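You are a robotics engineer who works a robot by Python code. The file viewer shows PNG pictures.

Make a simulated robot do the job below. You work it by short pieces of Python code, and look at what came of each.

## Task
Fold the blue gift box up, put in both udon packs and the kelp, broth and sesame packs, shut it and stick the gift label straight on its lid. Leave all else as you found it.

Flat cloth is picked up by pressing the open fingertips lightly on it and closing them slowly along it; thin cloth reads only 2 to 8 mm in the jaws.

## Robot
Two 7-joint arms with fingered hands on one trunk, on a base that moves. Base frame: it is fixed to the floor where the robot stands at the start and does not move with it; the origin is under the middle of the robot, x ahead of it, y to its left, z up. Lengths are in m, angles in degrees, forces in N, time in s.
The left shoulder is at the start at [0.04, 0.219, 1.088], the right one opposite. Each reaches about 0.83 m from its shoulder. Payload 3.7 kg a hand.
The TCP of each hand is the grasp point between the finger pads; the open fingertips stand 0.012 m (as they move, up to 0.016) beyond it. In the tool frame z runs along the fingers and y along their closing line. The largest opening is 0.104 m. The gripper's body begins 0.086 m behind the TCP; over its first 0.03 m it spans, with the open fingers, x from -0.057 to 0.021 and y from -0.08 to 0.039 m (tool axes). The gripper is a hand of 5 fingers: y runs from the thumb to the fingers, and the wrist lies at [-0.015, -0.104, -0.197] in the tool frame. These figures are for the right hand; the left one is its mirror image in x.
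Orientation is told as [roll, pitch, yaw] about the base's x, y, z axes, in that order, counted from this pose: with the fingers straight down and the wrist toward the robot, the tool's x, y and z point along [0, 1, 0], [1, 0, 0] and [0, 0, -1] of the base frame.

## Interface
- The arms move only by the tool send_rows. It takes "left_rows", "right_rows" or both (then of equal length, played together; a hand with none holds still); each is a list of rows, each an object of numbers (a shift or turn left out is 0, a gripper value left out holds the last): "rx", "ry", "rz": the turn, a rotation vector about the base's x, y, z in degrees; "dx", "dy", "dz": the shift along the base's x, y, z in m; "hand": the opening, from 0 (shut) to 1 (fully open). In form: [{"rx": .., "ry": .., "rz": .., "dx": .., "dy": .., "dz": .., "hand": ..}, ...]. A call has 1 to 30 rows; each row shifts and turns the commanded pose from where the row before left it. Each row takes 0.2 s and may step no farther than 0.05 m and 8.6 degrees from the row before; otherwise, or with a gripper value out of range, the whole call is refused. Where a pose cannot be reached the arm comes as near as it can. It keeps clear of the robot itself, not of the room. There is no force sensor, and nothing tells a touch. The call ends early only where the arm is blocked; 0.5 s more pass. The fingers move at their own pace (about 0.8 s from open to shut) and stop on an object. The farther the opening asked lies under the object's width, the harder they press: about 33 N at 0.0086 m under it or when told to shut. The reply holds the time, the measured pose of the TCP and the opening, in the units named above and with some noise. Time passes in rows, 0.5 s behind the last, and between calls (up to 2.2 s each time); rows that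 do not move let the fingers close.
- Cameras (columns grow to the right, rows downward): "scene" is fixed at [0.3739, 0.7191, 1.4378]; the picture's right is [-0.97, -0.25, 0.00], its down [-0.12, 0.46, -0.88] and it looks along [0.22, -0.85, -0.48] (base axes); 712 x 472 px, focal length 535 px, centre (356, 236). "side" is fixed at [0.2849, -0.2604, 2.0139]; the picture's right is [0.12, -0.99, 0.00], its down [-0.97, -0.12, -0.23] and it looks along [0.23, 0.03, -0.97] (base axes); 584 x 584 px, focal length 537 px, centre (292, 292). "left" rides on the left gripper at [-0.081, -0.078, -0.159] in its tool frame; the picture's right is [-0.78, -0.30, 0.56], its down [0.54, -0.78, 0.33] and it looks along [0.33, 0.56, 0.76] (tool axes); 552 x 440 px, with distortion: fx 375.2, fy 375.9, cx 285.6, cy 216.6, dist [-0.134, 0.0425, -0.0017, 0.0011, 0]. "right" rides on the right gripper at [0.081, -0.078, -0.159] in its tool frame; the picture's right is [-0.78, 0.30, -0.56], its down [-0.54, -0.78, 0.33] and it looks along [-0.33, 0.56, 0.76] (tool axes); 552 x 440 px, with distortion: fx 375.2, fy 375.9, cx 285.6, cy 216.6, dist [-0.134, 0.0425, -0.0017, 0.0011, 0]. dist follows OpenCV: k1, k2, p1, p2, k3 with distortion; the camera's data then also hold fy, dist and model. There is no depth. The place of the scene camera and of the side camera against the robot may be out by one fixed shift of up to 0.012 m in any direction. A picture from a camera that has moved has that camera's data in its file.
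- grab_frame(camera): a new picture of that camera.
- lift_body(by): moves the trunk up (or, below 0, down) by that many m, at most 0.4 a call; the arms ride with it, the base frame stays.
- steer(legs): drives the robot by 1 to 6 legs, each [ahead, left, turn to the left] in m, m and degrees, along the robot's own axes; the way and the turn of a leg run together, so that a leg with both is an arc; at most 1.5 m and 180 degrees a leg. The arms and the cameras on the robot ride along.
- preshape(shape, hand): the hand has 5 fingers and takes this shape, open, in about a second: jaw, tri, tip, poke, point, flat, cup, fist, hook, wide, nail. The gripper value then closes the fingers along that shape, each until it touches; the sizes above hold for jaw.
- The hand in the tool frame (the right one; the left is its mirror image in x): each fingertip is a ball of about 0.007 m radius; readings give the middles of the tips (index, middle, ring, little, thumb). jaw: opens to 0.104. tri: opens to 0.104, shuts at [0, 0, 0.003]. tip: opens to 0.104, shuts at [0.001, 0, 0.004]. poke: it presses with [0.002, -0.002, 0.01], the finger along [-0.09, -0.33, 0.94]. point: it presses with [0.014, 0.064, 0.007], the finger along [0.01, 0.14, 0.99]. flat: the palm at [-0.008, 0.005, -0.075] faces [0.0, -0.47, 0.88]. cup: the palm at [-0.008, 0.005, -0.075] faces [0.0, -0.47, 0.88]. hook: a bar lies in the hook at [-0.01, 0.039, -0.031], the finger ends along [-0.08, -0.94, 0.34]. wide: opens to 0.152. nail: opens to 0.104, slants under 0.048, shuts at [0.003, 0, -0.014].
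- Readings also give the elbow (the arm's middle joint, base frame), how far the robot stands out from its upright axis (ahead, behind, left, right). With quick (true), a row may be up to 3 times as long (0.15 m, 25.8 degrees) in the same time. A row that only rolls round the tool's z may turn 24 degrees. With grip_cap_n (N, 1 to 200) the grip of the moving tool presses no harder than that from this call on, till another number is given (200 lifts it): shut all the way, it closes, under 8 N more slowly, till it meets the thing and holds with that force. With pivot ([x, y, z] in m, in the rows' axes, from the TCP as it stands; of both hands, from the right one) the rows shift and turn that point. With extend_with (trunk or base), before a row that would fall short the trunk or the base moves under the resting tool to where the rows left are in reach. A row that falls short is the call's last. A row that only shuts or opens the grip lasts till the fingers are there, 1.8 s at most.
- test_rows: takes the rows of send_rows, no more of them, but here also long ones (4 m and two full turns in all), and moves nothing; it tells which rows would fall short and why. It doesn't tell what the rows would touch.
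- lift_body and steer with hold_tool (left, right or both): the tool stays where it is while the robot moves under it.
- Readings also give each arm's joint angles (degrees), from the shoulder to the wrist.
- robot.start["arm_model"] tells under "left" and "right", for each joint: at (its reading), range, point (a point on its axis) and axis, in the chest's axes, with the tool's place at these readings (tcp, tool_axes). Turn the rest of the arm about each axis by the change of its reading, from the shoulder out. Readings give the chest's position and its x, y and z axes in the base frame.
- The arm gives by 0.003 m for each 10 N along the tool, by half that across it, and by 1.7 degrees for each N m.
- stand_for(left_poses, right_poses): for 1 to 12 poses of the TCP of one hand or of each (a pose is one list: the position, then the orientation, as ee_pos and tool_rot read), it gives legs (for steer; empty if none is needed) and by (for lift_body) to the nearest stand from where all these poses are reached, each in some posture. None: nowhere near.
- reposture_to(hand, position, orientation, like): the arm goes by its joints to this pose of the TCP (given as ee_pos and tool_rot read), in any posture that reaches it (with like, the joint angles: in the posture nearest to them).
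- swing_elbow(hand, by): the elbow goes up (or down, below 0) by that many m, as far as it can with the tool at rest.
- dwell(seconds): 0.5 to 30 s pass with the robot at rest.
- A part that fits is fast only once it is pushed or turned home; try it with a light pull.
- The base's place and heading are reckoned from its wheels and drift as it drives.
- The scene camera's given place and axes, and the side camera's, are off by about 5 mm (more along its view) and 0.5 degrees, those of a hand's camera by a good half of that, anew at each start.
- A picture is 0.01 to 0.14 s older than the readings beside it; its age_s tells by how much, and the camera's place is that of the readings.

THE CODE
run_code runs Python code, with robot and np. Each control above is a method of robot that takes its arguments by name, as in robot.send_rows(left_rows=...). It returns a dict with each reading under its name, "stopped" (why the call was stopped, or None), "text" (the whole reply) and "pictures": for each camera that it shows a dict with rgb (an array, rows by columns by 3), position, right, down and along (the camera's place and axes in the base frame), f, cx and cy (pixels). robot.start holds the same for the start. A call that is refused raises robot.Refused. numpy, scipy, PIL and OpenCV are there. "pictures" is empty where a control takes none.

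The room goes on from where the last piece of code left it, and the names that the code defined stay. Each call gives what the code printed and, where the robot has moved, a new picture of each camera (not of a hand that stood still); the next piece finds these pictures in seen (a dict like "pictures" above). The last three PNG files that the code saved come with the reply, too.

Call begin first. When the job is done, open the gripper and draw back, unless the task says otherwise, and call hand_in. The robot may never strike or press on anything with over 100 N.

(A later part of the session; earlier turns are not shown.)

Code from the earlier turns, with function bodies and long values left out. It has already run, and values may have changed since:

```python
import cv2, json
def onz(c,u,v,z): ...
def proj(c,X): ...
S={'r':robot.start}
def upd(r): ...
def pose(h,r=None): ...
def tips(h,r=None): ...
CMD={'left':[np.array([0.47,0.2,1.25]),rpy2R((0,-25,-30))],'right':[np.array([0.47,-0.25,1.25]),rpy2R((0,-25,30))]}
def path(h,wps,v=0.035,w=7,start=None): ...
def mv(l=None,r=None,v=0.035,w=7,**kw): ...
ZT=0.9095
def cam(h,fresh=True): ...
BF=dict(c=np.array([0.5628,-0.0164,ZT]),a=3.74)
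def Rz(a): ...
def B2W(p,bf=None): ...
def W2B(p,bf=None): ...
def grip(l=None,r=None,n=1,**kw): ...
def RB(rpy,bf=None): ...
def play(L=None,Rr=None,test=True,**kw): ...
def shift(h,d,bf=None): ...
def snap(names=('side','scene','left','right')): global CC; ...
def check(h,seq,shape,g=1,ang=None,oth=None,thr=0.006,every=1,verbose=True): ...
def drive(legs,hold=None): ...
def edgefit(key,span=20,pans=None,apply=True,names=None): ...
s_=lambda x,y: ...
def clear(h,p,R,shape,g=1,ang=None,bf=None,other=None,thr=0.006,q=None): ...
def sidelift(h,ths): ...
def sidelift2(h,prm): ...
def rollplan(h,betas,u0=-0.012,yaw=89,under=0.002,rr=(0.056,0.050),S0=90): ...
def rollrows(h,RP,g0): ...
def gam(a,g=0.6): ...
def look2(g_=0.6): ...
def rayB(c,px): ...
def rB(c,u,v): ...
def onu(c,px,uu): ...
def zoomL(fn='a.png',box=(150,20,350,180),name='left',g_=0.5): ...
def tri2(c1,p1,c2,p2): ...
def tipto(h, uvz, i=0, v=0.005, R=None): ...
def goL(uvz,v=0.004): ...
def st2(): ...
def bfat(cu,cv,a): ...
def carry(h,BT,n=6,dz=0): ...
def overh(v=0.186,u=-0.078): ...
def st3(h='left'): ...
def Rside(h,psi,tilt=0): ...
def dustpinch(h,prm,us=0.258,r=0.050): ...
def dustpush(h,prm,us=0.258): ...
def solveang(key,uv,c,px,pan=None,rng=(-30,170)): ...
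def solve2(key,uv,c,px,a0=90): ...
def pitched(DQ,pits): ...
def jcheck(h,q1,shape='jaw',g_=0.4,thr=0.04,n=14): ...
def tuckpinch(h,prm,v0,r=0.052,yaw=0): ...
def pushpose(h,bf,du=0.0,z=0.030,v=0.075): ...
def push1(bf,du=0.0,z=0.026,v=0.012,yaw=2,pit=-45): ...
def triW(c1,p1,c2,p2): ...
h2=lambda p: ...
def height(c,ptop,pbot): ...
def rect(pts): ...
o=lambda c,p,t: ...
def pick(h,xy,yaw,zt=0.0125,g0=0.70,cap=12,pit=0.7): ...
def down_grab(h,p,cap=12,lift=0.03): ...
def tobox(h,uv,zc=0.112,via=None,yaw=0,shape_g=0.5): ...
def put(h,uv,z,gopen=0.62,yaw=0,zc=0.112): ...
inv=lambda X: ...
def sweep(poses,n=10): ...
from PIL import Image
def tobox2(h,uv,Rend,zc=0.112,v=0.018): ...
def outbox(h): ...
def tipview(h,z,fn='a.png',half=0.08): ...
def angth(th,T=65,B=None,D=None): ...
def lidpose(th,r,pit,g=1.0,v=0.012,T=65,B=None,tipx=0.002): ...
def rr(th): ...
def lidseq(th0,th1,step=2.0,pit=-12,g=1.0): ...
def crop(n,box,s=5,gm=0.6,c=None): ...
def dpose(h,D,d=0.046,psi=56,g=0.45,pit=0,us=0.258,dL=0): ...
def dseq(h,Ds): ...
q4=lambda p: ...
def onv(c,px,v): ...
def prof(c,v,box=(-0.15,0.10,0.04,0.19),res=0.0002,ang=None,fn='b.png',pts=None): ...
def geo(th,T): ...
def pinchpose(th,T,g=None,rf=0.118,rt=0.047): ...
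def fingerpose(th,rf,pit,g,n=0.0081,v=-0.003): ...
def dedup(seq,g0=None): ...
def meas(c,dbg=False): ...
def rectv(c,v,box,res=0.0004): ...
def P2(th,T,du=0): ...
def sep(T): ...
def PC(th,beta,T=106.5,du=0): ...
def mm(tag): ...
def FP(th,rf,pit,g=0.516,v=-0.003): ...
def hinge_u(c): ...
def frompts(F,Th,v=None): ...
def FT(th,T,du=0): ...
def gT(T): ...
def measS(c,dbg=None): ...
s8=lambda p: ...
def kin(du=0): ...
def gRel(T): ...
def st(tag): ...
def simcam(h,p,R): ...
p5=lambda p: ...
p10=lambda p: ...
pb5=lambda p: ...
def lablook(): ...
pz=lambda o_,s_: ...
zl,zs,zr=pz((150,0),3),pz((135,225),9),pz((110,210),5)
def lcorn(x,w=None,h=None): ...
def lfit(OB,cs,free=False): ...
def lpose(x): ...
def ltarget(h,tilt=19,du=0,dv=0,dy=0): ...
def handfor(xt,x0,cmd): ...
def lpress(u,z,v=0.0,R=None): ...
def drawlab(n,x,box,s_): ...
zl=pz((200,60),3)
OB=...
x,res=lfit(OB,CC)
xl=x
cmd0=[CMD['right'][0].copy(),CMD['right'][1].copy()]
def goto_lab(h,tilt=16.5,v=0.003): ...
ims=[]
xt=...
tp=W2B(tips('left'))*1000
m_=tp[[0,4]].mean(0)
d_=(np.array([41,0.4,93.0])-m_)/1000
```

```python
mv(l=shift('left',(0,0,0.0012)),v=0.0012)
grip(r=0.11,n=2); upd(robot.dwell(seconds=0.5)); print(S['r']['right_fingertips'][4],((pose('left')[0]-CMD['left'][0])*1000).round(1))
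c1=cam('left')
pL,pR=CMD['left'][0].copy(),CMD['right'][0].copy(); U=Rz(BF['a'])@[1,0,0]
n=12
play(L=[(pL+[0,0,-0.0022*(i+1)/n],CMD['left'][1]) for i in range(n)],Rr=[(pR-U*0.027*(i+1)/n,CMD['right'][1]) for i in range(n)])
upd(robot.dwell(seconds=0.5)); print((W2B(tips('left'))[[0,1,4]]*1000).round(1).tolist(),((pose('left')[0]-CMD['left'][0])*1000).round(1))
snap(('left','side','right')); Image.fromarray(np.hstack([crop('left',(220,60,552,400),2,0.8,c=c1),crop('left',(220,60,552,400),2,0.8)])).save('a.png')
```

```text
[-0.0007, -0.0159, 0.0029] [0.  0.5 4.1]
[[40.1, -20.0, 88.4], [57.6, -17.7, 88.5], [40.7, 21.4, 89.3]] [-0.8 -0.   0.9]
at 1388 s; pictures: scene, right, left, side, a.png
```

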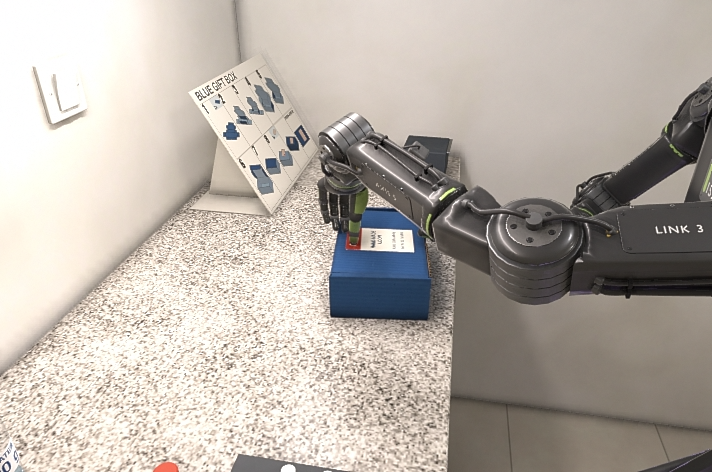

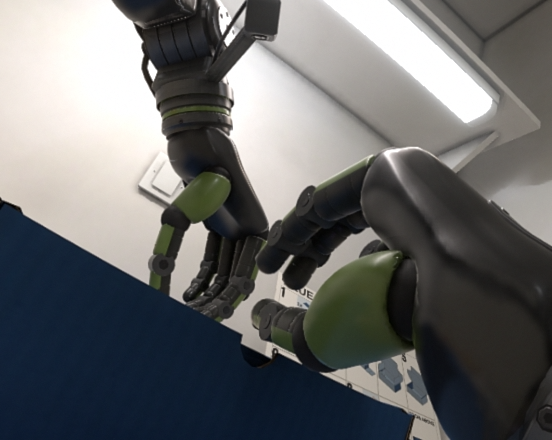

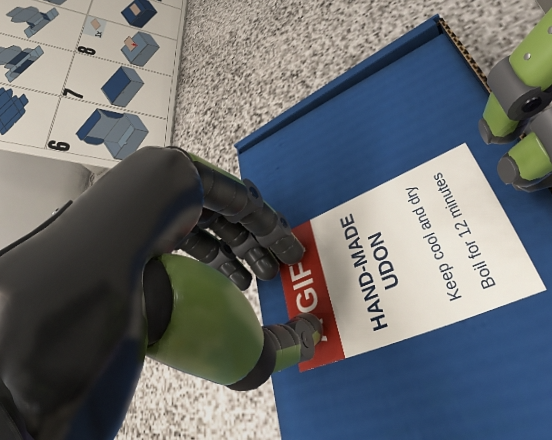

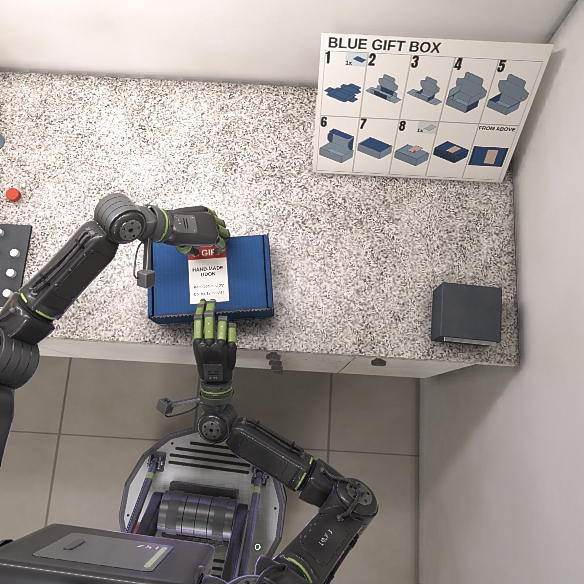

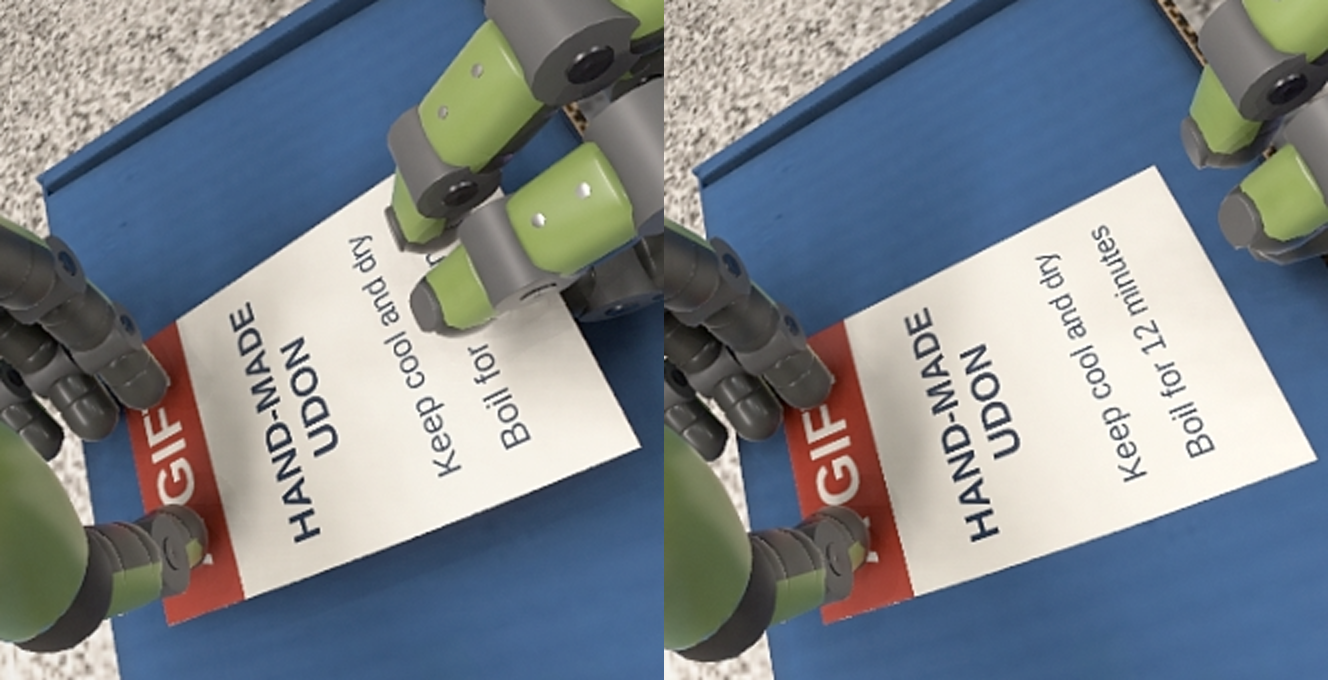

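```python
mv(r=[(CMD['right'][0]-U*0.05+[0,0,0.03],None)],v=0.015)
def orthoB(c,z,half=(0.095,0.135),res=0.00025):
    us=np.arange(half[0],-half[0],-res); vs=np.arange(half[1],-half[1],-res); UU,VV=np.meshgrid(us,vs,indexing='ij')
    P=np.stack([UU.ravel(),VV.ravel(),np.full(UU.size,z)],1)@Rz(BF['a']).T+BF['c']; uv=proj(c,P); d=P-c['position']; uv[np.linalg.norm(d,axis=1)>1.6*(d@c['along'])]=-99
    return cv2.remap(c['rgb'],uv[:,0].reshape(UU.shape).astype(np.float32),uv[:,1].reshape(UU.shape).astype(np.float32),cv2.INTER_CUBIC),UU,VV
def edges(c,z=0.079,ur=(-0.05,0.015)):
    im,UU,VV=orthoB(c,z); w=im[...,0].astype(float); out={}
    lo=np.median(w[(abs(VV)>0.05)&(abs(VV)<0.065)&(UU>ur[0])&(UU<ur[1])&(w>0)]); hi=np.percentile(w[(abs(VV)<0.033)&(UU>ur[0])&(UU<ur[1])],70); th=(lo+hi)/2
    for nm,sg in (('left',1),('right',-1)):
        P=[]
        for i in np.where((UU[:,0]>ur[0])&(UU[:,0]<ur[1]))[0]:
            j=np.where((VV[0]*sg>0.030)&(VV[0]*sg<0.048))[0]; P.append((UU[i,0],sg*(0.030+0.00025*(w[i,j]>th).sum())))
        P=np.array(P); a=np.polyfit(P[:,0],P[:,1],1); out[nm]=(round(a[1]*1000,1),round(np.degrees(a[0]),2))
    return out,im
snap(('left','side'))
for n in ('left','side'):
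    o_,im=edges(CC[n]); print(n,o_); Image.fromarray(((im/255.)**0.8*255).astype(np.uint8)).save('a.png' if n=='left' else 'b.png')
```

```text
left {'left': (np.float64(38.8), np.float64(-0.33)), 'right': (np.float64(-36.3), np.float64(-0.21))}
side {'left': (np.float64(40.2), np.float64(-0.06)), 'right': (np.float64(-35.8), np.float64(1.03))}
at 1389 s; pictures: scene, right, side, a.png, b.png
```

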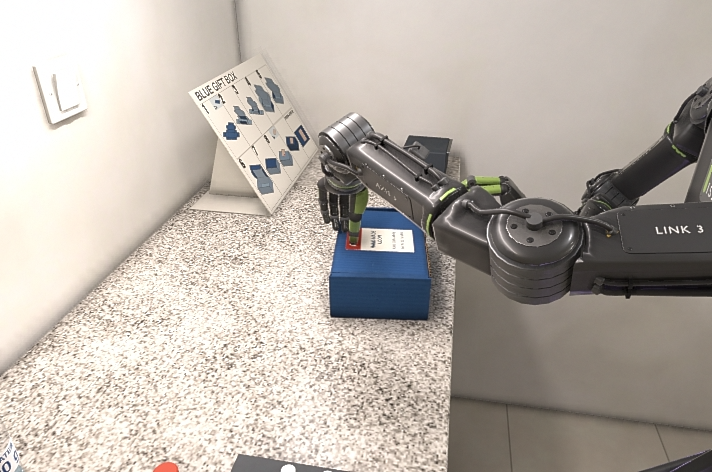

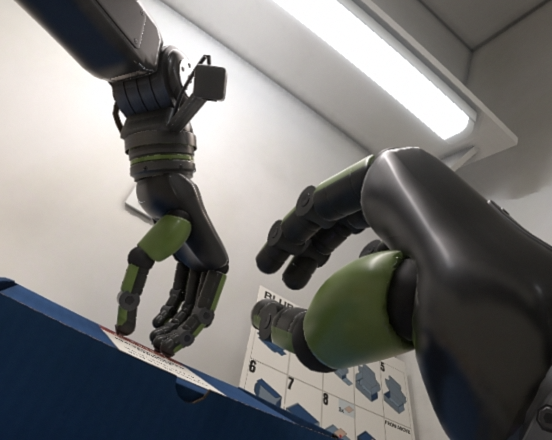

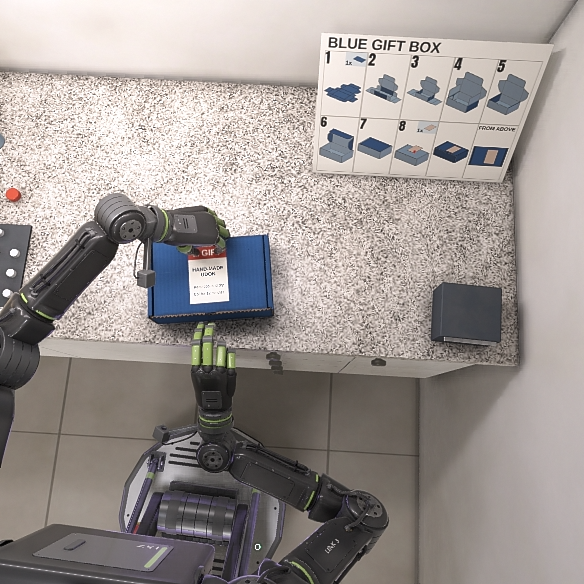

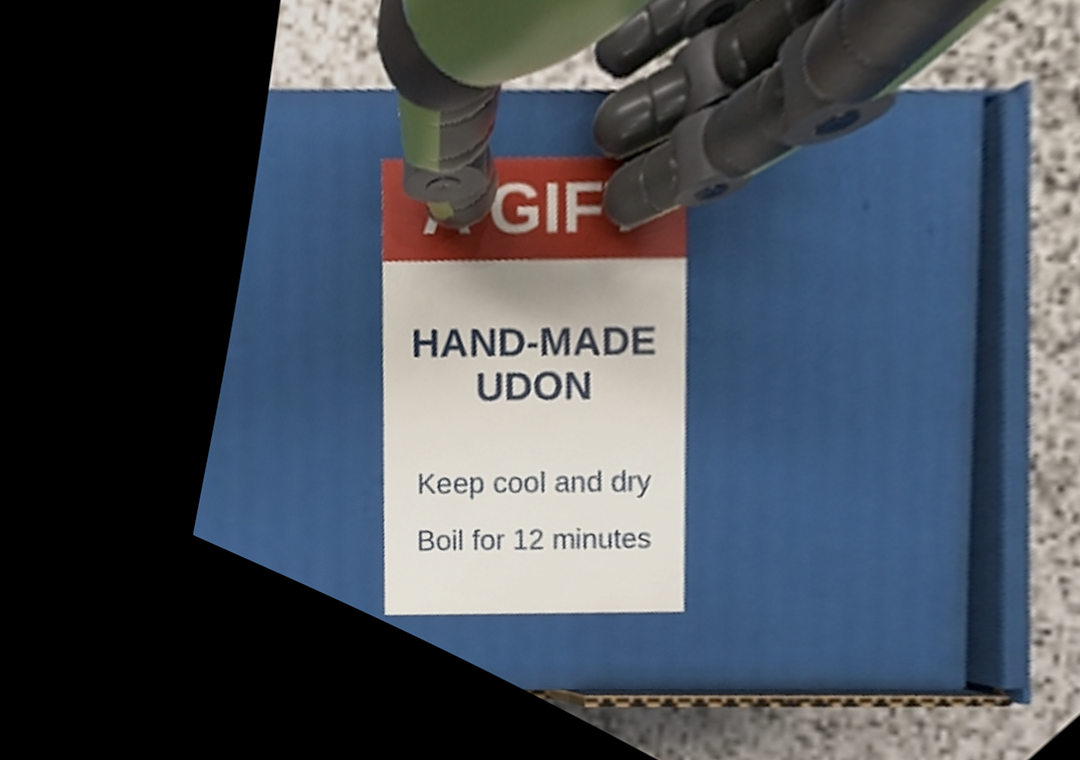

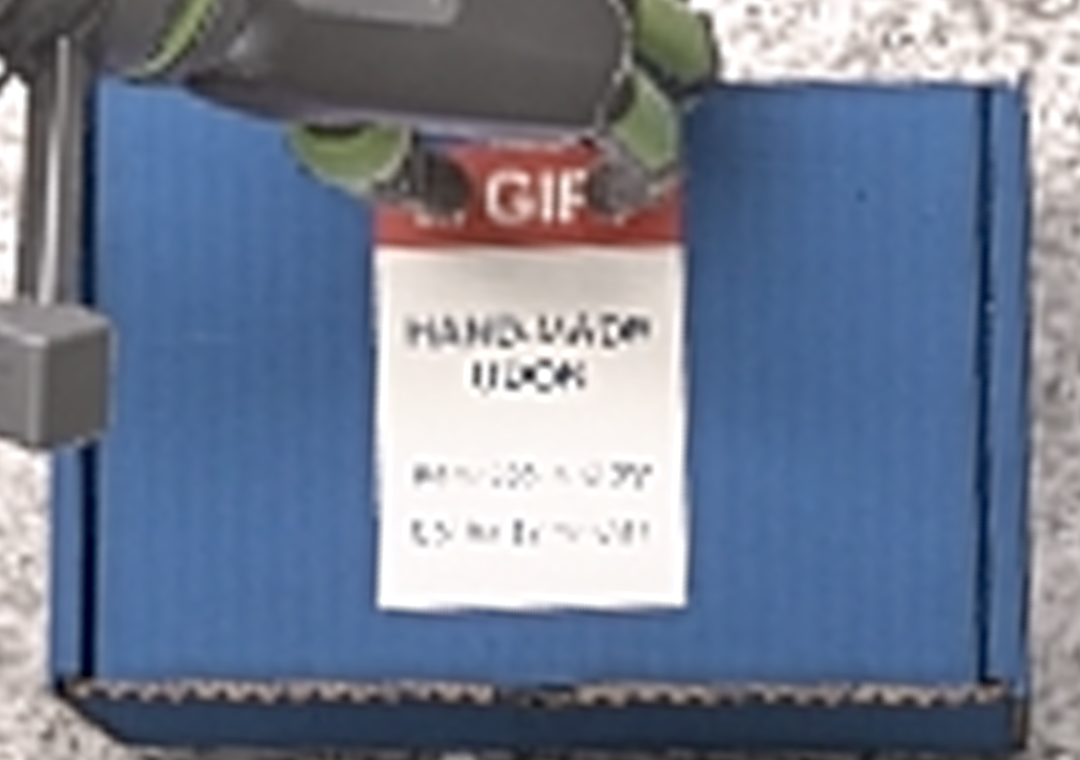

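```python
eL=np.array([0,0,0.0])
def pressat(u,pre=0.0048,hold=1.5,v=0.001):
    zc=0.0884+(u-0.041)*0.016
    mv(l=[lpress(u,zc+0.007,v),lpress(u,zc+0.002,v)],v=0.012)
    mv(l=[lpress(u,zc-pre,v)],v=0.002); upd(robot.dwell(seconds=hold))
    print(u,(W2B(tips('left'))[[0,1,4]]*1000).round(1).tolist(),'give',round((pose('left')[0]-CMD['left'][0])[2]*1000,1))
    mv(l=[lpress(u,zc+0.007,v)],v=0.004)
mv(l=shift('left',(0,0,-0.004)),v=0.002); upd(robot.dwell(seconds=1.5)); print('give',(pose('left')[0]-CMD['left'][0])[2]*1000)
mv(l=shift('left',(0,0,0.012)),v=0.004)
grip(l=0.1,n=2)
for u in (0.022,0.0,-0.022,-0.045): pressat(u)
grip(l=0.45,n=3)
for u in (-0.05,-0.018,0.014,0.044): pressat(u)
mv(l=[lpress(0.04,0.14,0.05)],v=0.015)
```

```text
give 5.185017782918466
0.022 [[19.5, -11.6, 89.8], [36.9, -8.9, 89.8], [21.6, 14.1, 90.8]] give 6.7
0.0 [[-1.8, -11.2, 88.6], [15.6, -8.5, 88.6], [0.3, 14.5, 89.6]] give 5.9
-0.022 [[-23.5, -12.3, 87.2], [-6.1, -9.6, 87.2], [-20.9, 14.0, 87.3]] give 4.8
-0.045 [[-48.4, -11.9, 86.8], [-31.0, -9.3, 86.8], [-46.4, 13.5, 87.7]] give 4.8
-0.05 [[-48.7, -28.8, 85.5], [-31.4, -27.2, 85.8], [-52.0, 33.5, 85.6]] give 3.6
-0.018 [[-17.1, -31.0, 87.8], [-0.1, -28.3, 88.1], [-20.1, 29.8, 88.4]] give 5.2
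0.014 [[14.8, -30.3, 88.5], [30.6, -28.0, 88.5], [11.8, 31.5, 89.0]] give 5.6
0.044 [[45.3, -30.1, 89.3], [61.9, -27.3, 90.3], [42.2, 31.4, 89.1]] give 6.0
at 1434 s; pictures: scene, left, side
```

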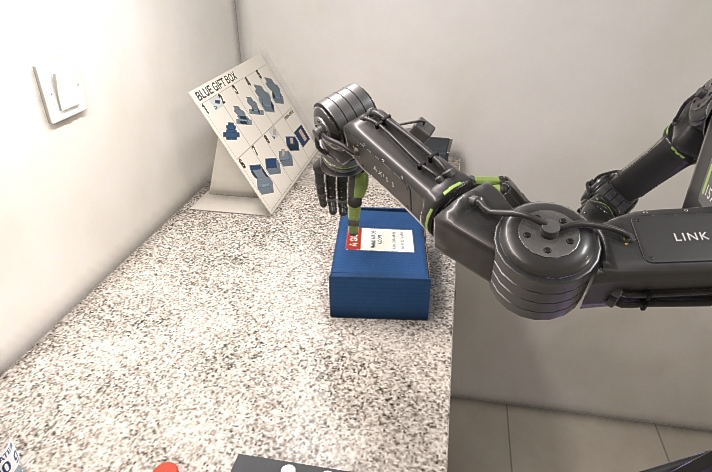

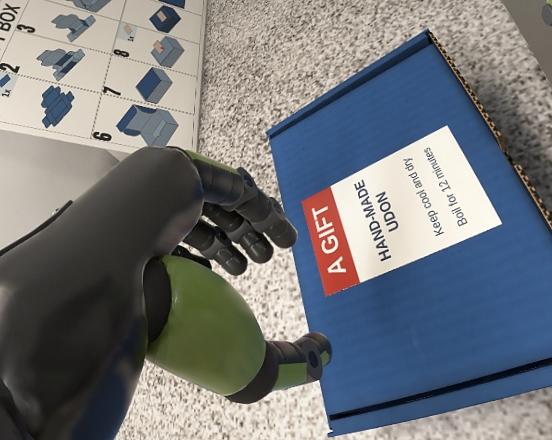

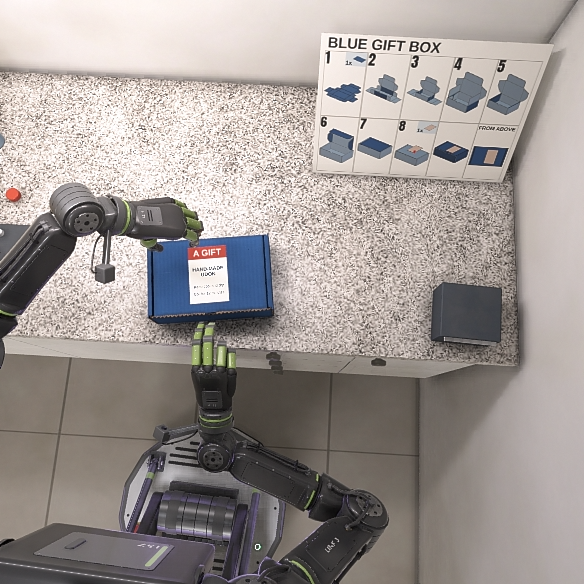

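```python
grip(l=0.25,n=2); pv=lpress(0.04,0.14,0.05); mv(l=[pv]); upd(robot.dwell(seconds=0.5)); cb=cam('left'); sb=cam('side')
zc=0.0888
mv(l=[lpress(0.0,zc+0.008,0.003),lpress(0.0,zc+0.002,0.003)],v=0.012); mv(l=[lpress(0.0,zc-0.0016,0.003)],v=0.0015); print('give',(pose('left')[0]-CMD['left'][0])[2]*1000,(W2B(tips('left'))[[0,4]]*1000).round(1).tolist())
mv(l=shift('left',(0,-0.0045,0)),v=0.001); print('give',(pose('left')[0]-CMD['left'][0])[2]*1000,(W2B(tips('left'))[[0,4]]*1000).round(1).tolist())
mv(l=shift('left',(0,0,0.012)),v=0.003); mv(l=[pv],v=0.015); upd(robot.dwell(seconds=0.5)); ca=cam('left'); sa=cam('side')
def gaps(c):
    im,UU,VV=orthoB(c,0.079); rows=(UU[:,0]>-0.02)&(UU[:,0]<0.015); b=im[rows].astype(float).mean(0); v=VV[0]*1000
    dk=b[:,2]; out=[]
    for lo,hi in ((104,118),(-118,-104)):
        m=(v>lo)&(v<hi); w=np.maximum(0,np.median(dk[m])-dk[m])**2; out.append(round(float((w*v[m]).sum()/w.sum()),1))
    return out
for nm,c in (('left before',cb),('left after',ca),('side before',sb),('side after',sa)): print(nm,'label',edges(c)[0],'lid gaps',gaps(c))
Image.fromarray(np.hstack([cv2.resize(orthoB(c,0.079)[0],None,fx=0.66,fy=0.66) for c in (cb,ca)])).save('a.png')
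```

```text
give 2.000533066952581 [[-2.5, -16.9, 88.6], [-2.0, 25.4, 90.0]]
give 1.3005330669526582 [[-1.1, -22.6, 87.9], [-0.3, 19.9, 88.7]]
left before label {'left': (np.float64(39.1), np.float64(-0.49)), 'right': (np.float64(-36.9), np.float64(-0.59))} lid gaps [111.9, -112.6]
left after label {'left': (np.float64(38.7), np.float64(-0.5)), 'right': (np.float64(-37.4), np.float64(-0.53))} lid gaps [111.6, -113.1]
side before label {'left': (np.float64(40.2), np.float64(0.14)), 'right': (np.float64(-36.0), np.float64(0.78))} lid gaps [113.0, -110.7]
side after label {'left': (np.float64(40.2), np.float64(0.05)), 'right': (np.float64(-36.0), np.float64(0.77))} lid gaps [113.0, -110.7]
at 1444 s; pictures: scene, left, side, a.png
```

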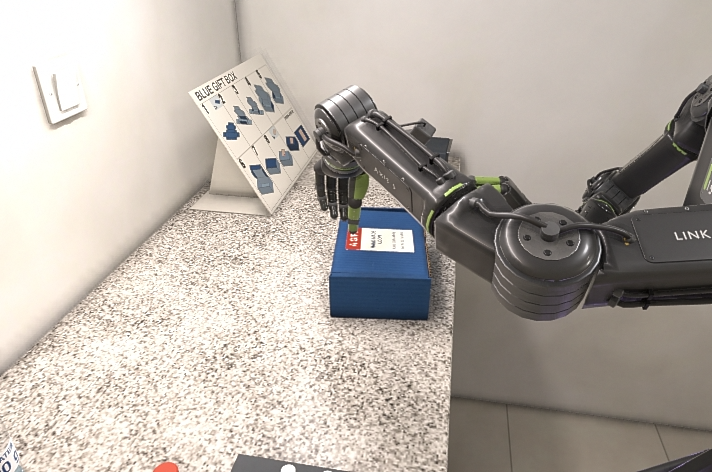

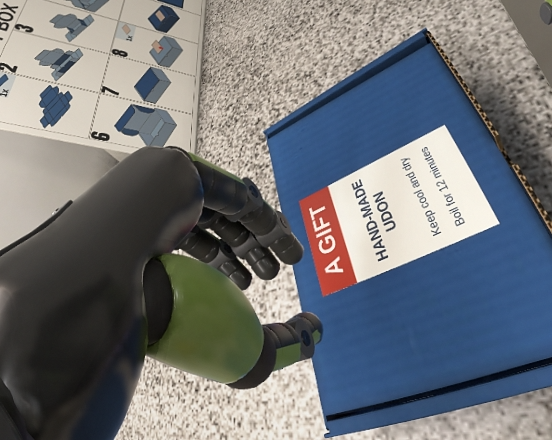

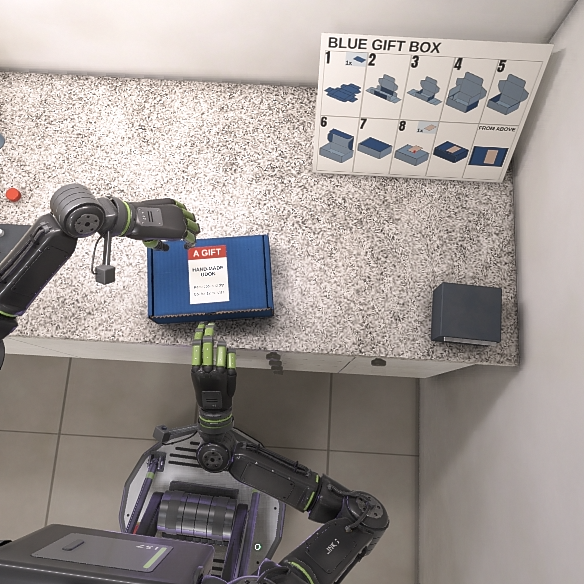

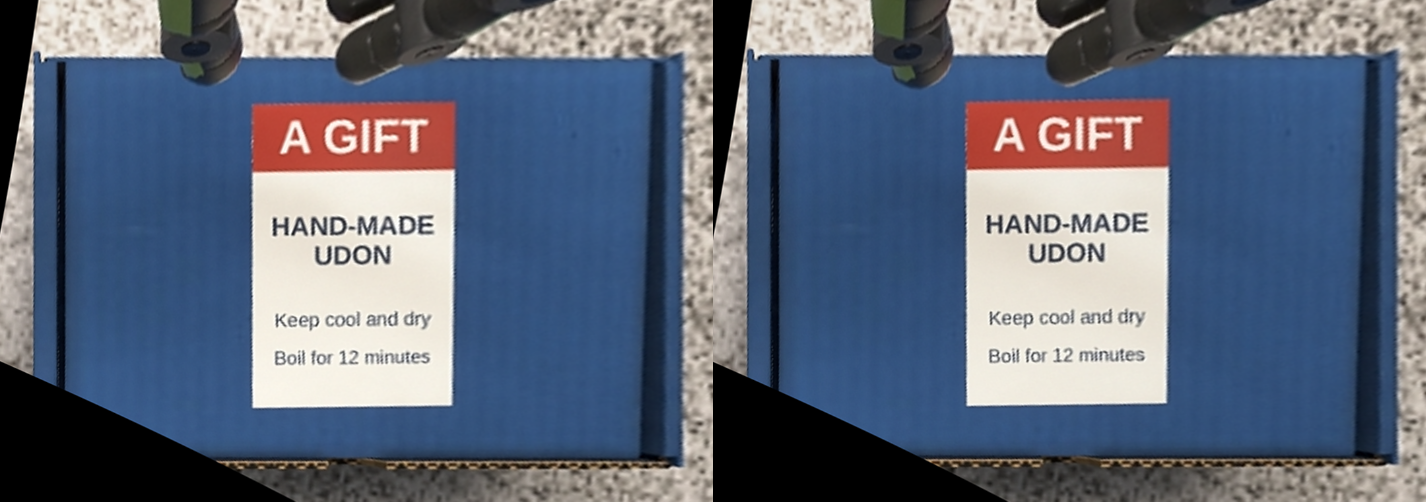

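```python
cb,sb=ca,sa
RLp=RB((0,-1,-82))
mv(l=[lpress(0.0,zc+0.008,0.003),lpress(0.0,zc+0.002,0.003)],v=0.012); upd(robot.dwell(seconds=0.5)); b0=(pose('left')[0]-CMD['left'][0])[2]*1000
mv(l=[lpress(0.0,zc-0.0038,0.003)],v=0.0015); print('bias',b0,'give',(pose('left')[0]-CMD['left'][0])[2]*1000,(W2B(tips('left'))[[0,4]]*1000).round(1).tolist())
mv(l=shift('left',(0.006,0,0)),v=0.001); print('give',(pose('left')[0]-CMD['left'][0])[2]*1000,(W2B(tips('left'))[[0,4]]*1000).round(1).tolist())
mv(l=shift('left',(0,0,0.014)),v=0.003); mv(l=[pv],v=0.015); upd(robot.dwell(seconds=0.5)); ca=cam('left'); sa=cam('side')
def uedges(c):
    im,UU,VV=orthoB(c,0.079); u=UU[:,0]*1000; f=im.astype(float)
    red=f[:,(VV[0]>-0.034)&(VV[0]<-0.030),0].mean(1); side=f[:,(VV[0]>-0.09)&(VV[0]<-0.06),0].mean(1)
    def cross(y,lo,hi):
        m=(u>lo)&(u<hi); g=np.abs(np.gradient(cv2.GaussianBlur(y[:,None],(1,0),0,sigmaY=3).ravel()))[m]; w=np.maximum(0,g-0.5*g.max()); return round(float((w*u[m]).sum()/w.sum()),1)
    return dict(label_back=cross(red,48,66),label_front=cross(red,-66,-48),lid_back=cross(side,66,88))
for nm,c in (('left before',cb),('left after',ca),('side before',sb),('side after',sa)): print(nm,uedges(c),edges(c)[0],gaps(c))
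Image.fromarray(np.hstack([cv2.resize(orthoB(c,0.079)[0],None,fx=0.66,fy=0.66) for c in (cb,ca)])).save('a.png')
```

```text
bias -1.5994669330474665 give 2.900533066952704 [[-1.4, -18.5, 87.3], [-0.0, 23.3, 88.3]]
give 3.800533066952827 [[2.7, -17.0, 88.1], [2.3, 24.3, 89.5]]
left before {'label_back': 57.5, 'label_front': -57.8, 'lid_back': 74.2} {'left': (np.float64(38.7), np.float64(-0.5)), 'right': (np.float64(-37.4), np.float64(-0.53))} [111.6, -113.1]
left after {'label_back': 55.8, 'label_front': -58.9, 'lid_back': 72.5} {'left': (np.float64(39.2), np.float64(-0.57)), 'right': (np.float64(-36.6), np.float64(-0.73))} [111.8, -112.1]
side before {'label_back': 59.3, 'label_front': -56.3, 'lid_back': 75.0} {'left': (np.float64(40.2), np.float64(0.05)), 'right': (np.float64(-36.0), np.float64(0.77))} [113.0, -110.7]
side after {'label_back': 59.7, 'label_front': -56.1, 'lid_back': 75.8} {'left': (np.float64(40.2), np.float64(0.09)), 'right': (np.float64(-36.0), np.float64(0.74))} [112.9, -110.7]
at 1453 s; pictures: scene, side, a.png
```

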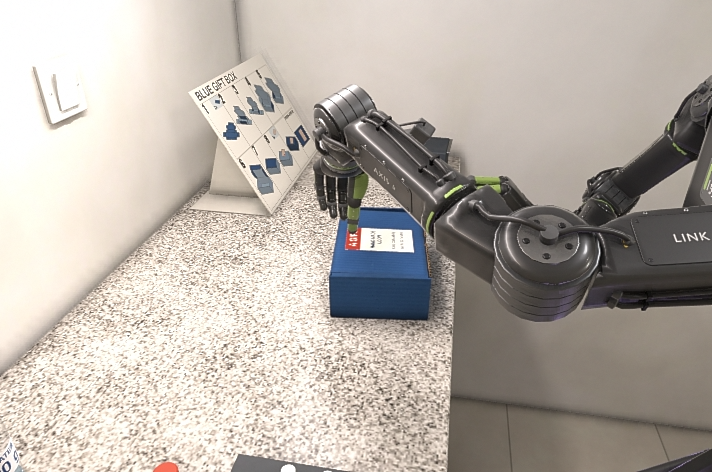

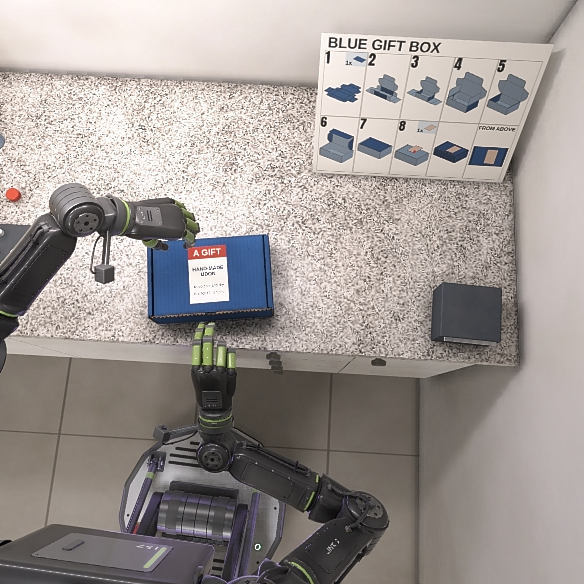

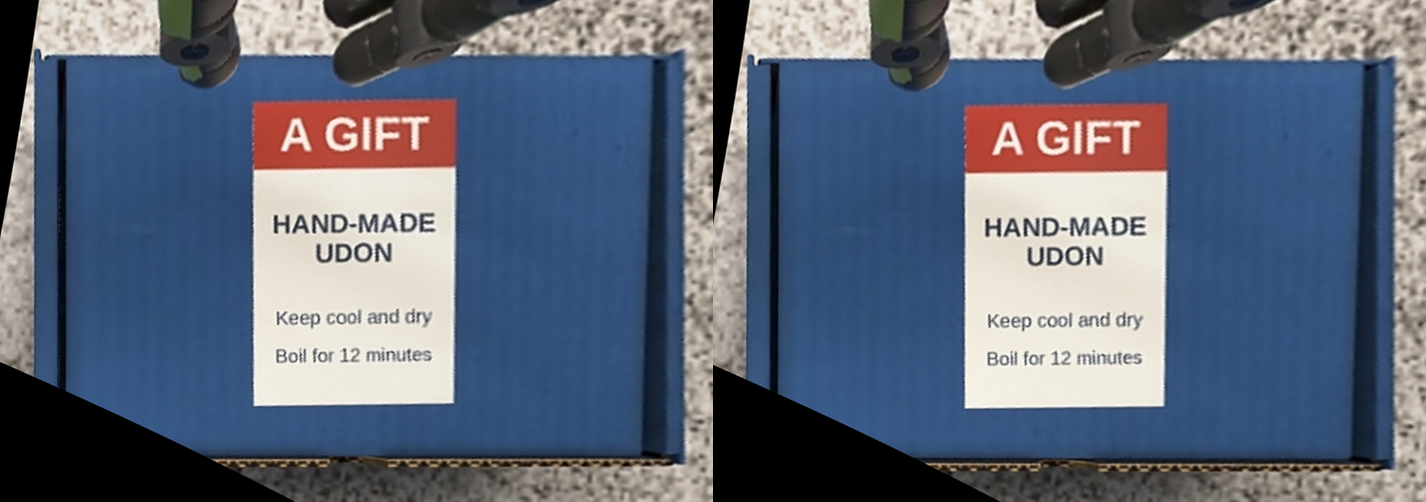

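```python
import inspect
for h in ('left','right'):
    try: print(h, CMD[h])
    except Exception as e: print(e, CMD.keys())
print(B2W((-0.04,0.24,0.17)), B2W((-0.2,-0.1,0.2)))
```

```text
left [array([0.5732, 0.0013, 1.053 ]), array([[ 0.9404,  0.3401,  0.0059],
       [ 0.3401, -0.9402, -0.0164],
       [ 0.    ,  0.0175, -0.9998]])]
right [array([ 0.4208, -0.0843,  1.0497]), array([[-0.1329,  0.1755,  0.9755],
       [ 0.991 ,  0.009 ,  0.1334],
       [ 0.0146,  0.9844, -0.1752]])]
[0.4529 0.1697 1.0795] [ 0.3664 -0.196   1.1095]
at 1453 s; pictures: none, as the robot has not moved
```

```python
p=CMD['left'][0]
L=[(p+np.array([0,0,0.04]),None),(B2W((-0.04,0.20,0.20)),RB((0,-15,-65)))]
Rr=[(CMD['right'][0]+np.array([-0.01,-0.02,0.04]),None),(CMD['right'][0]+np.array([-0.02,-0.10,0.07]),None)]
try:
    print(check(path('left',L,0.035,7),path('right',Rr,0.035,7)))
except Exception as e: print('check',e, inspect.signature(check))
```

```text
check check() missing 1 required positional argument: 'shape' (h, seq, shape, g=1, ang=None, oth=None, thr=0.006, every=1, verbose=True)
at 1453 s; pictures: none, as the robot has not moved
```

```python
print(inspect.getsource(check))
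print(check('left',path('left',L,0.035,7),'jaw',0.25))
print(check('right',path('right',Rr,0.035,7),'tri',0.11))
```

```text
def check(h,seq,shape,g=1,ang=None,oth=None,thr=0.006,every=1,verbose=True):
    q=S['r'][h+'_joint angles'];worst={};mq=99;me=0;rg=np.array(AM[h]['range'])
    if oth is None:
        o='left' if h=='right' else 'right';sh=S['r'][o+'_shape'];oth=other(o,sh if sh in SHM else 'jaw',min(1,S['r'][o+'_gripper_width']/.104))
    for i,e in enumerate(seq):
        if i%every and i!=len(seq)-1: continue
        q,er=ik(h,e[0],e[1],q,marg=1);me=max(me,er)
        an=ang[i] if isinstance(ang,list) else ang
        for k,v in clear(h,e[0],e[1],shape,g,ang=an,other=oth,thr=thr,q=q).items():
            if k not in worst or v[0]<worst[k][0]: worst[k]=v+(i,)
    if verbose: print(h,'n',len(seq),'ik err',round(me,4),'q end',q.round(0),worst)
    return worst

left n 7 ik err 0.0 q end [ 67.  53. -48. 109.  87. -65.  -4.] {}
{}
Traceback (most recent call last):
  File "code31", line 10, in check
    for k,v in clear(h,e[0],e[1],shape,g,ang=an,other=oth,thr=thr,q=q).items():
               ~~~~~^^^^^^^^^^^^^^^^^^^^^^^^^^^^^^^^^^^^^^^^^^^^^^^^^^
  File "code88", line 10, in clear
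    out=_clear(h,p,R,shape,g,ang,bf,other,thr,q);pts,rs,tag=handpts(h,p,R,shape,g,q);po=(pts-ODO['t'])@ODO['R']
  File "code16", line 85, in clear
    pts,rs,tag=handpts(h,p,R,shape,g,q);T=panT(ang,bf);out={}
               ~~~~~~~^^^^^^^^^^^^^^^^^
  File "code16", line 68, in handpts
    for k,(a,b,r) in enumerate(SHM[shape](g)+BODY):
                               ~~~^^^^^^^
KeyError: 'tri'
at 1453 s; pictures: none, as the robot has not moved
```

```python
w=check('right',path('right',Rr,0.035,7),'jaw',0.11)
mv(l=L)
mv(r=Rr)
grip(l=1,r=1,n=4)
r=robot.dwell(seconds=3)
print(r['text'])
```

```text
right n 5 ik err 0.0 q end [ 21.  59. -59. 140. 107.  66. -79.] {}
t: 1461.9
left_ee_pos: [0.4635, 0.1312, 1.1074]
left_tool_rot: [0.2, -14.9, -52.9]
left_gripper_width: 0.103
left_shape: jaw
left_fingertips: [[-0.0062, 0.056, 0.0027], [0.0109, 0.0593, 0.0037], [0.0275, 0.0592, 0.0], [0.0426, 0.0561, -0.0192], [0.001, -0.0593, 0.0024]]
left_joint angles: [68.4, 54.0, -50.2, 109.1, 87.8, -62.7, -4.0]
left_elbow: [0.1901, 0.4489, 1.148]
right_ee_pos: [0.4006, -0.1867, 1.1196]
right_tool_rot: [4.6, -79.9, 3.1]
right_gripper_width: 0.1038
right_shape: tri
right_fingertips: [[0.009, 0.0595, 0.0027], [-0.0091, 0.0595, 0.0047], [-0.025, -0.0074, -0.0546], [-0.0361, -0.0084, -0.0625], [-0.0003, -0.0592, 0.0023]]
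right_joint angles: [19.3, 58.6, -57.1, 140.6, 107.6, 64.4, -79.8]
right_elbow: [0.0789, -0.4995, 1.046]
trunk travel left (down, up): [-0.45, 0.022]
robot x, y, heading: [-0.0342, -0.0237, 0.6]
stands out: [0.574, 0.307, 0.545, 0.552]
chest position: [-0.0338, -0.0206, 1.2117]
chest axes: [[1.0, 0.0078, -0.0016], [-0.0078, 1.0, 0.0], [0.0016, 0.0, 1.0]]
at 1462 s; pictures: scene, right, left, side
```

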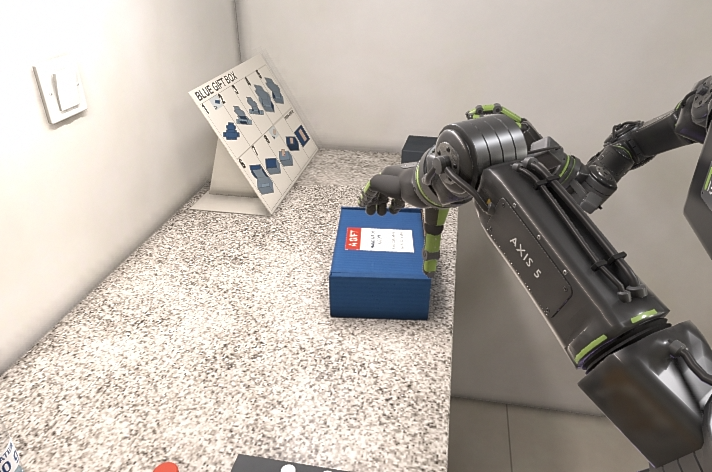

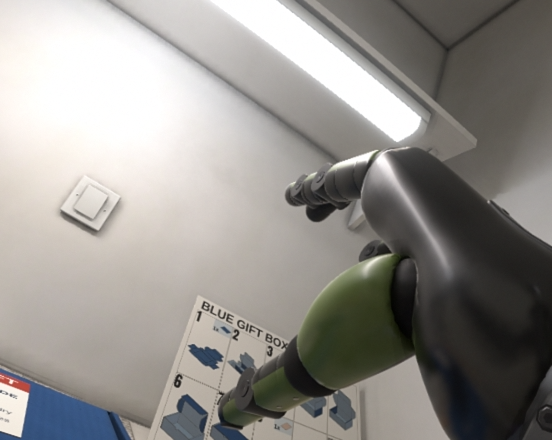

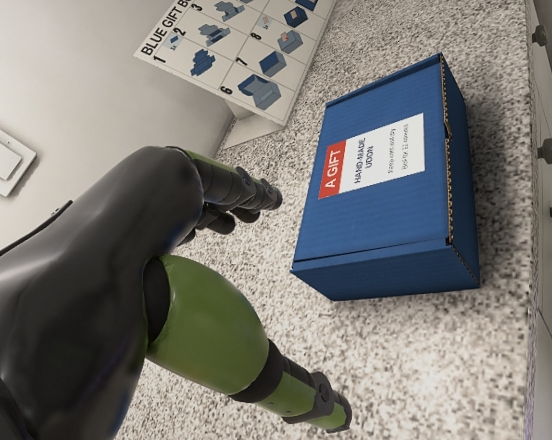

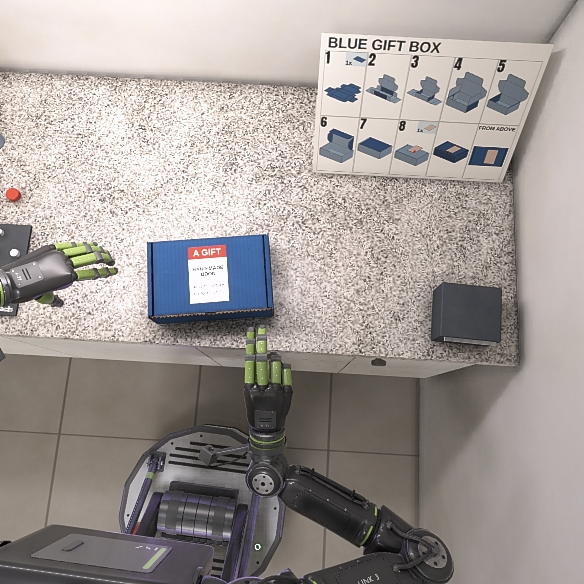

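```python
r=robot.steer(legs=[[-0.10,0,0]])
print(r['stopped'], r['robot x, y, heading'] if 'robot x, y, heading' in r else '')
r=robot.dwell(seconds=10)
from PIL import Image
im=robot.grab_frame(camera='side')['pictures']['side']['rgb']
Image.fromarray(im[215:345,125:295]).resize((1020,780),Image.LANCZOS).save('fin_side.png')
im=robot.grab_frame(camera='scene')['pictures']['scene']['rgb']
Image.fromarray(im[190:335,305:465]).resize((960,870),Image.LANCZOS).save('fin_scene.png')
print(r['left_ee_pos'], r['right_ee_pos'])
```

```text
None [-0.1323, -0.0213, 0.4]
[0.3628, 0.1302, 1.1063] [0.2985, -0.1867, 1.1179]
at 1474 s; pictures: scene, right, left, side, fin_side.png, fin_scene.png
```

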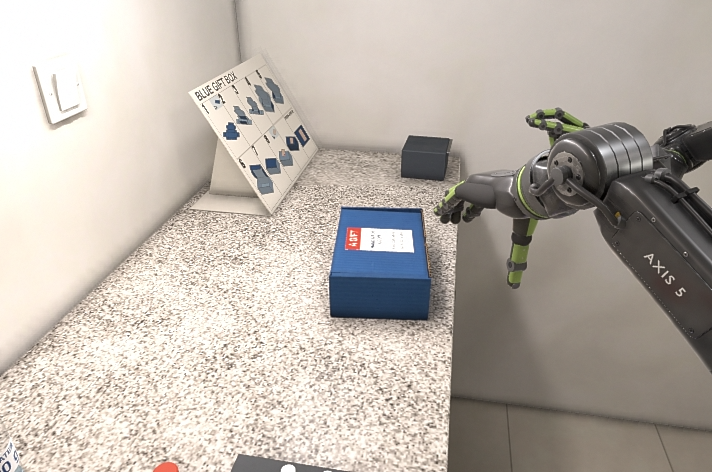

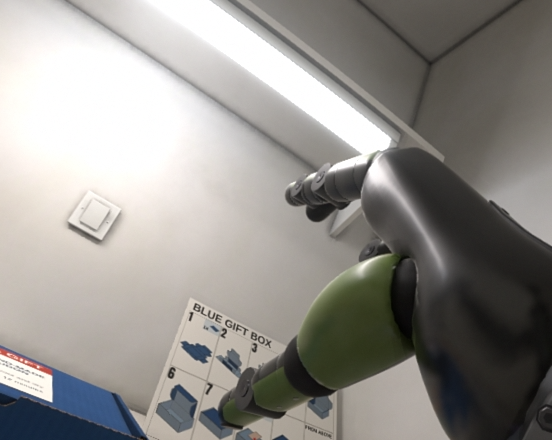

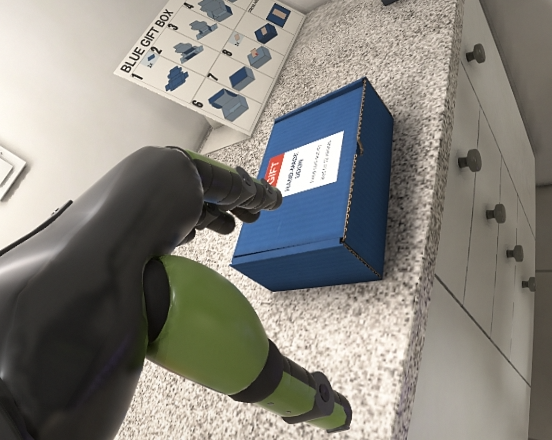

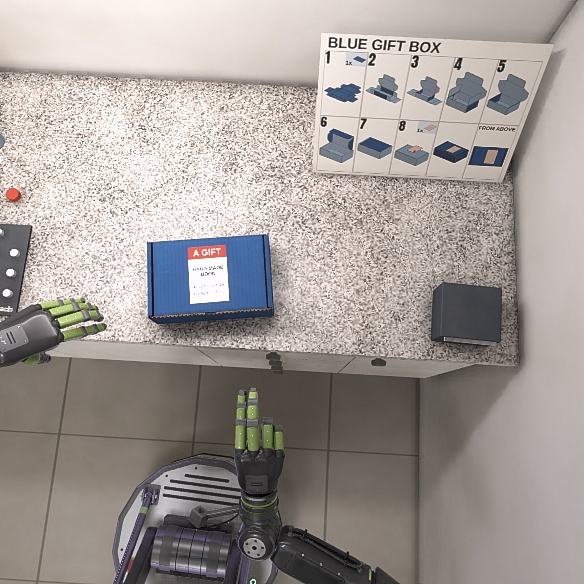

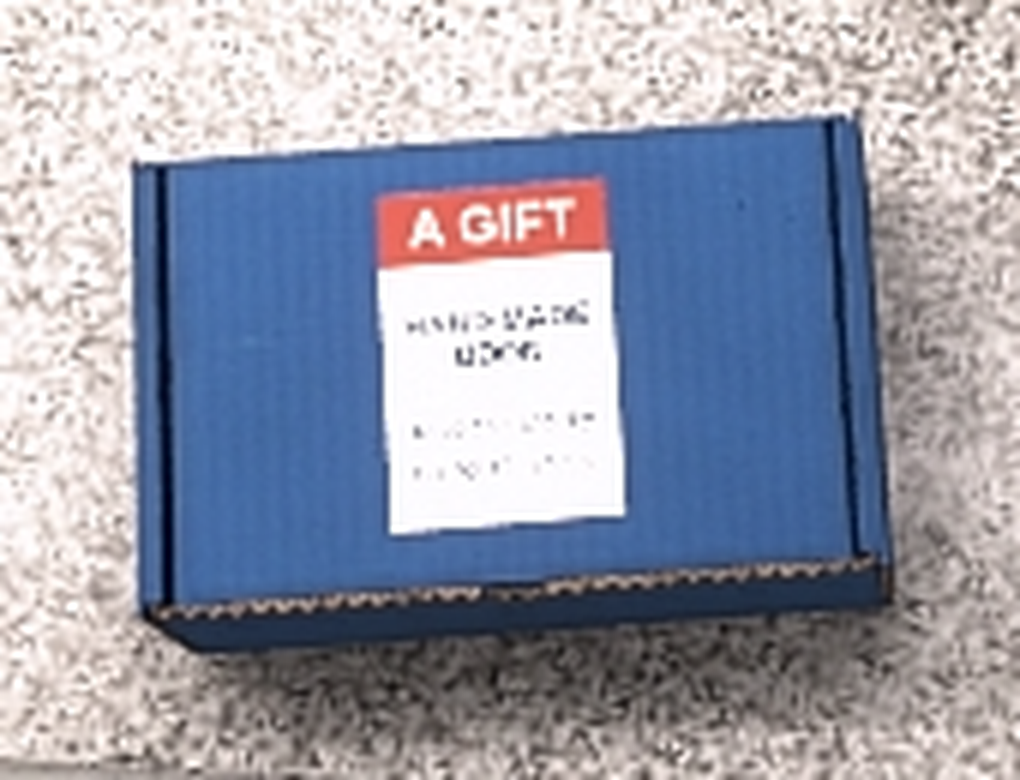

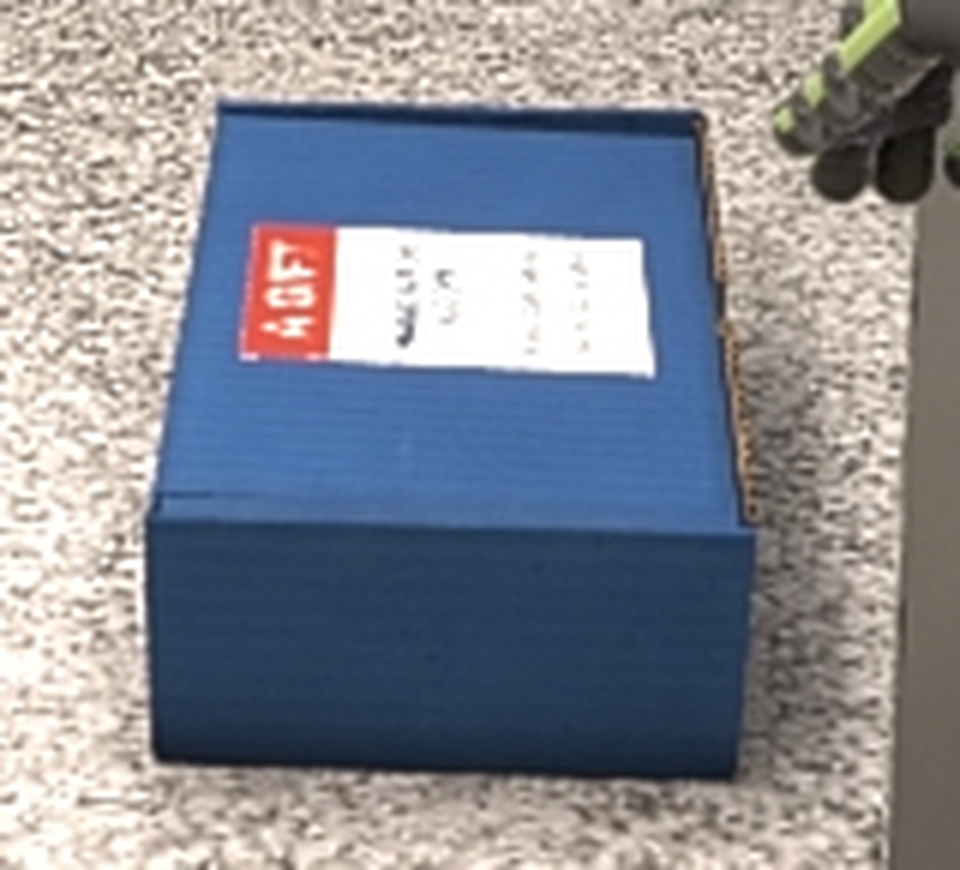

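```python
a=robot.start['pictures']['side']['rgb']; b=seen['side']['rgb']
Image.fromarray(np.hstack([a,b])).save('cmp_side.png')
a=robot.start['pictures']['scene']['rgb']; b=seen['scene']['rgb']
Image.fromarray(np.hstack([a,b])).save('cmp_scene.png')
```

```text
at 1474 s; pictures: cmp_side.png, cmp_scene.png
```

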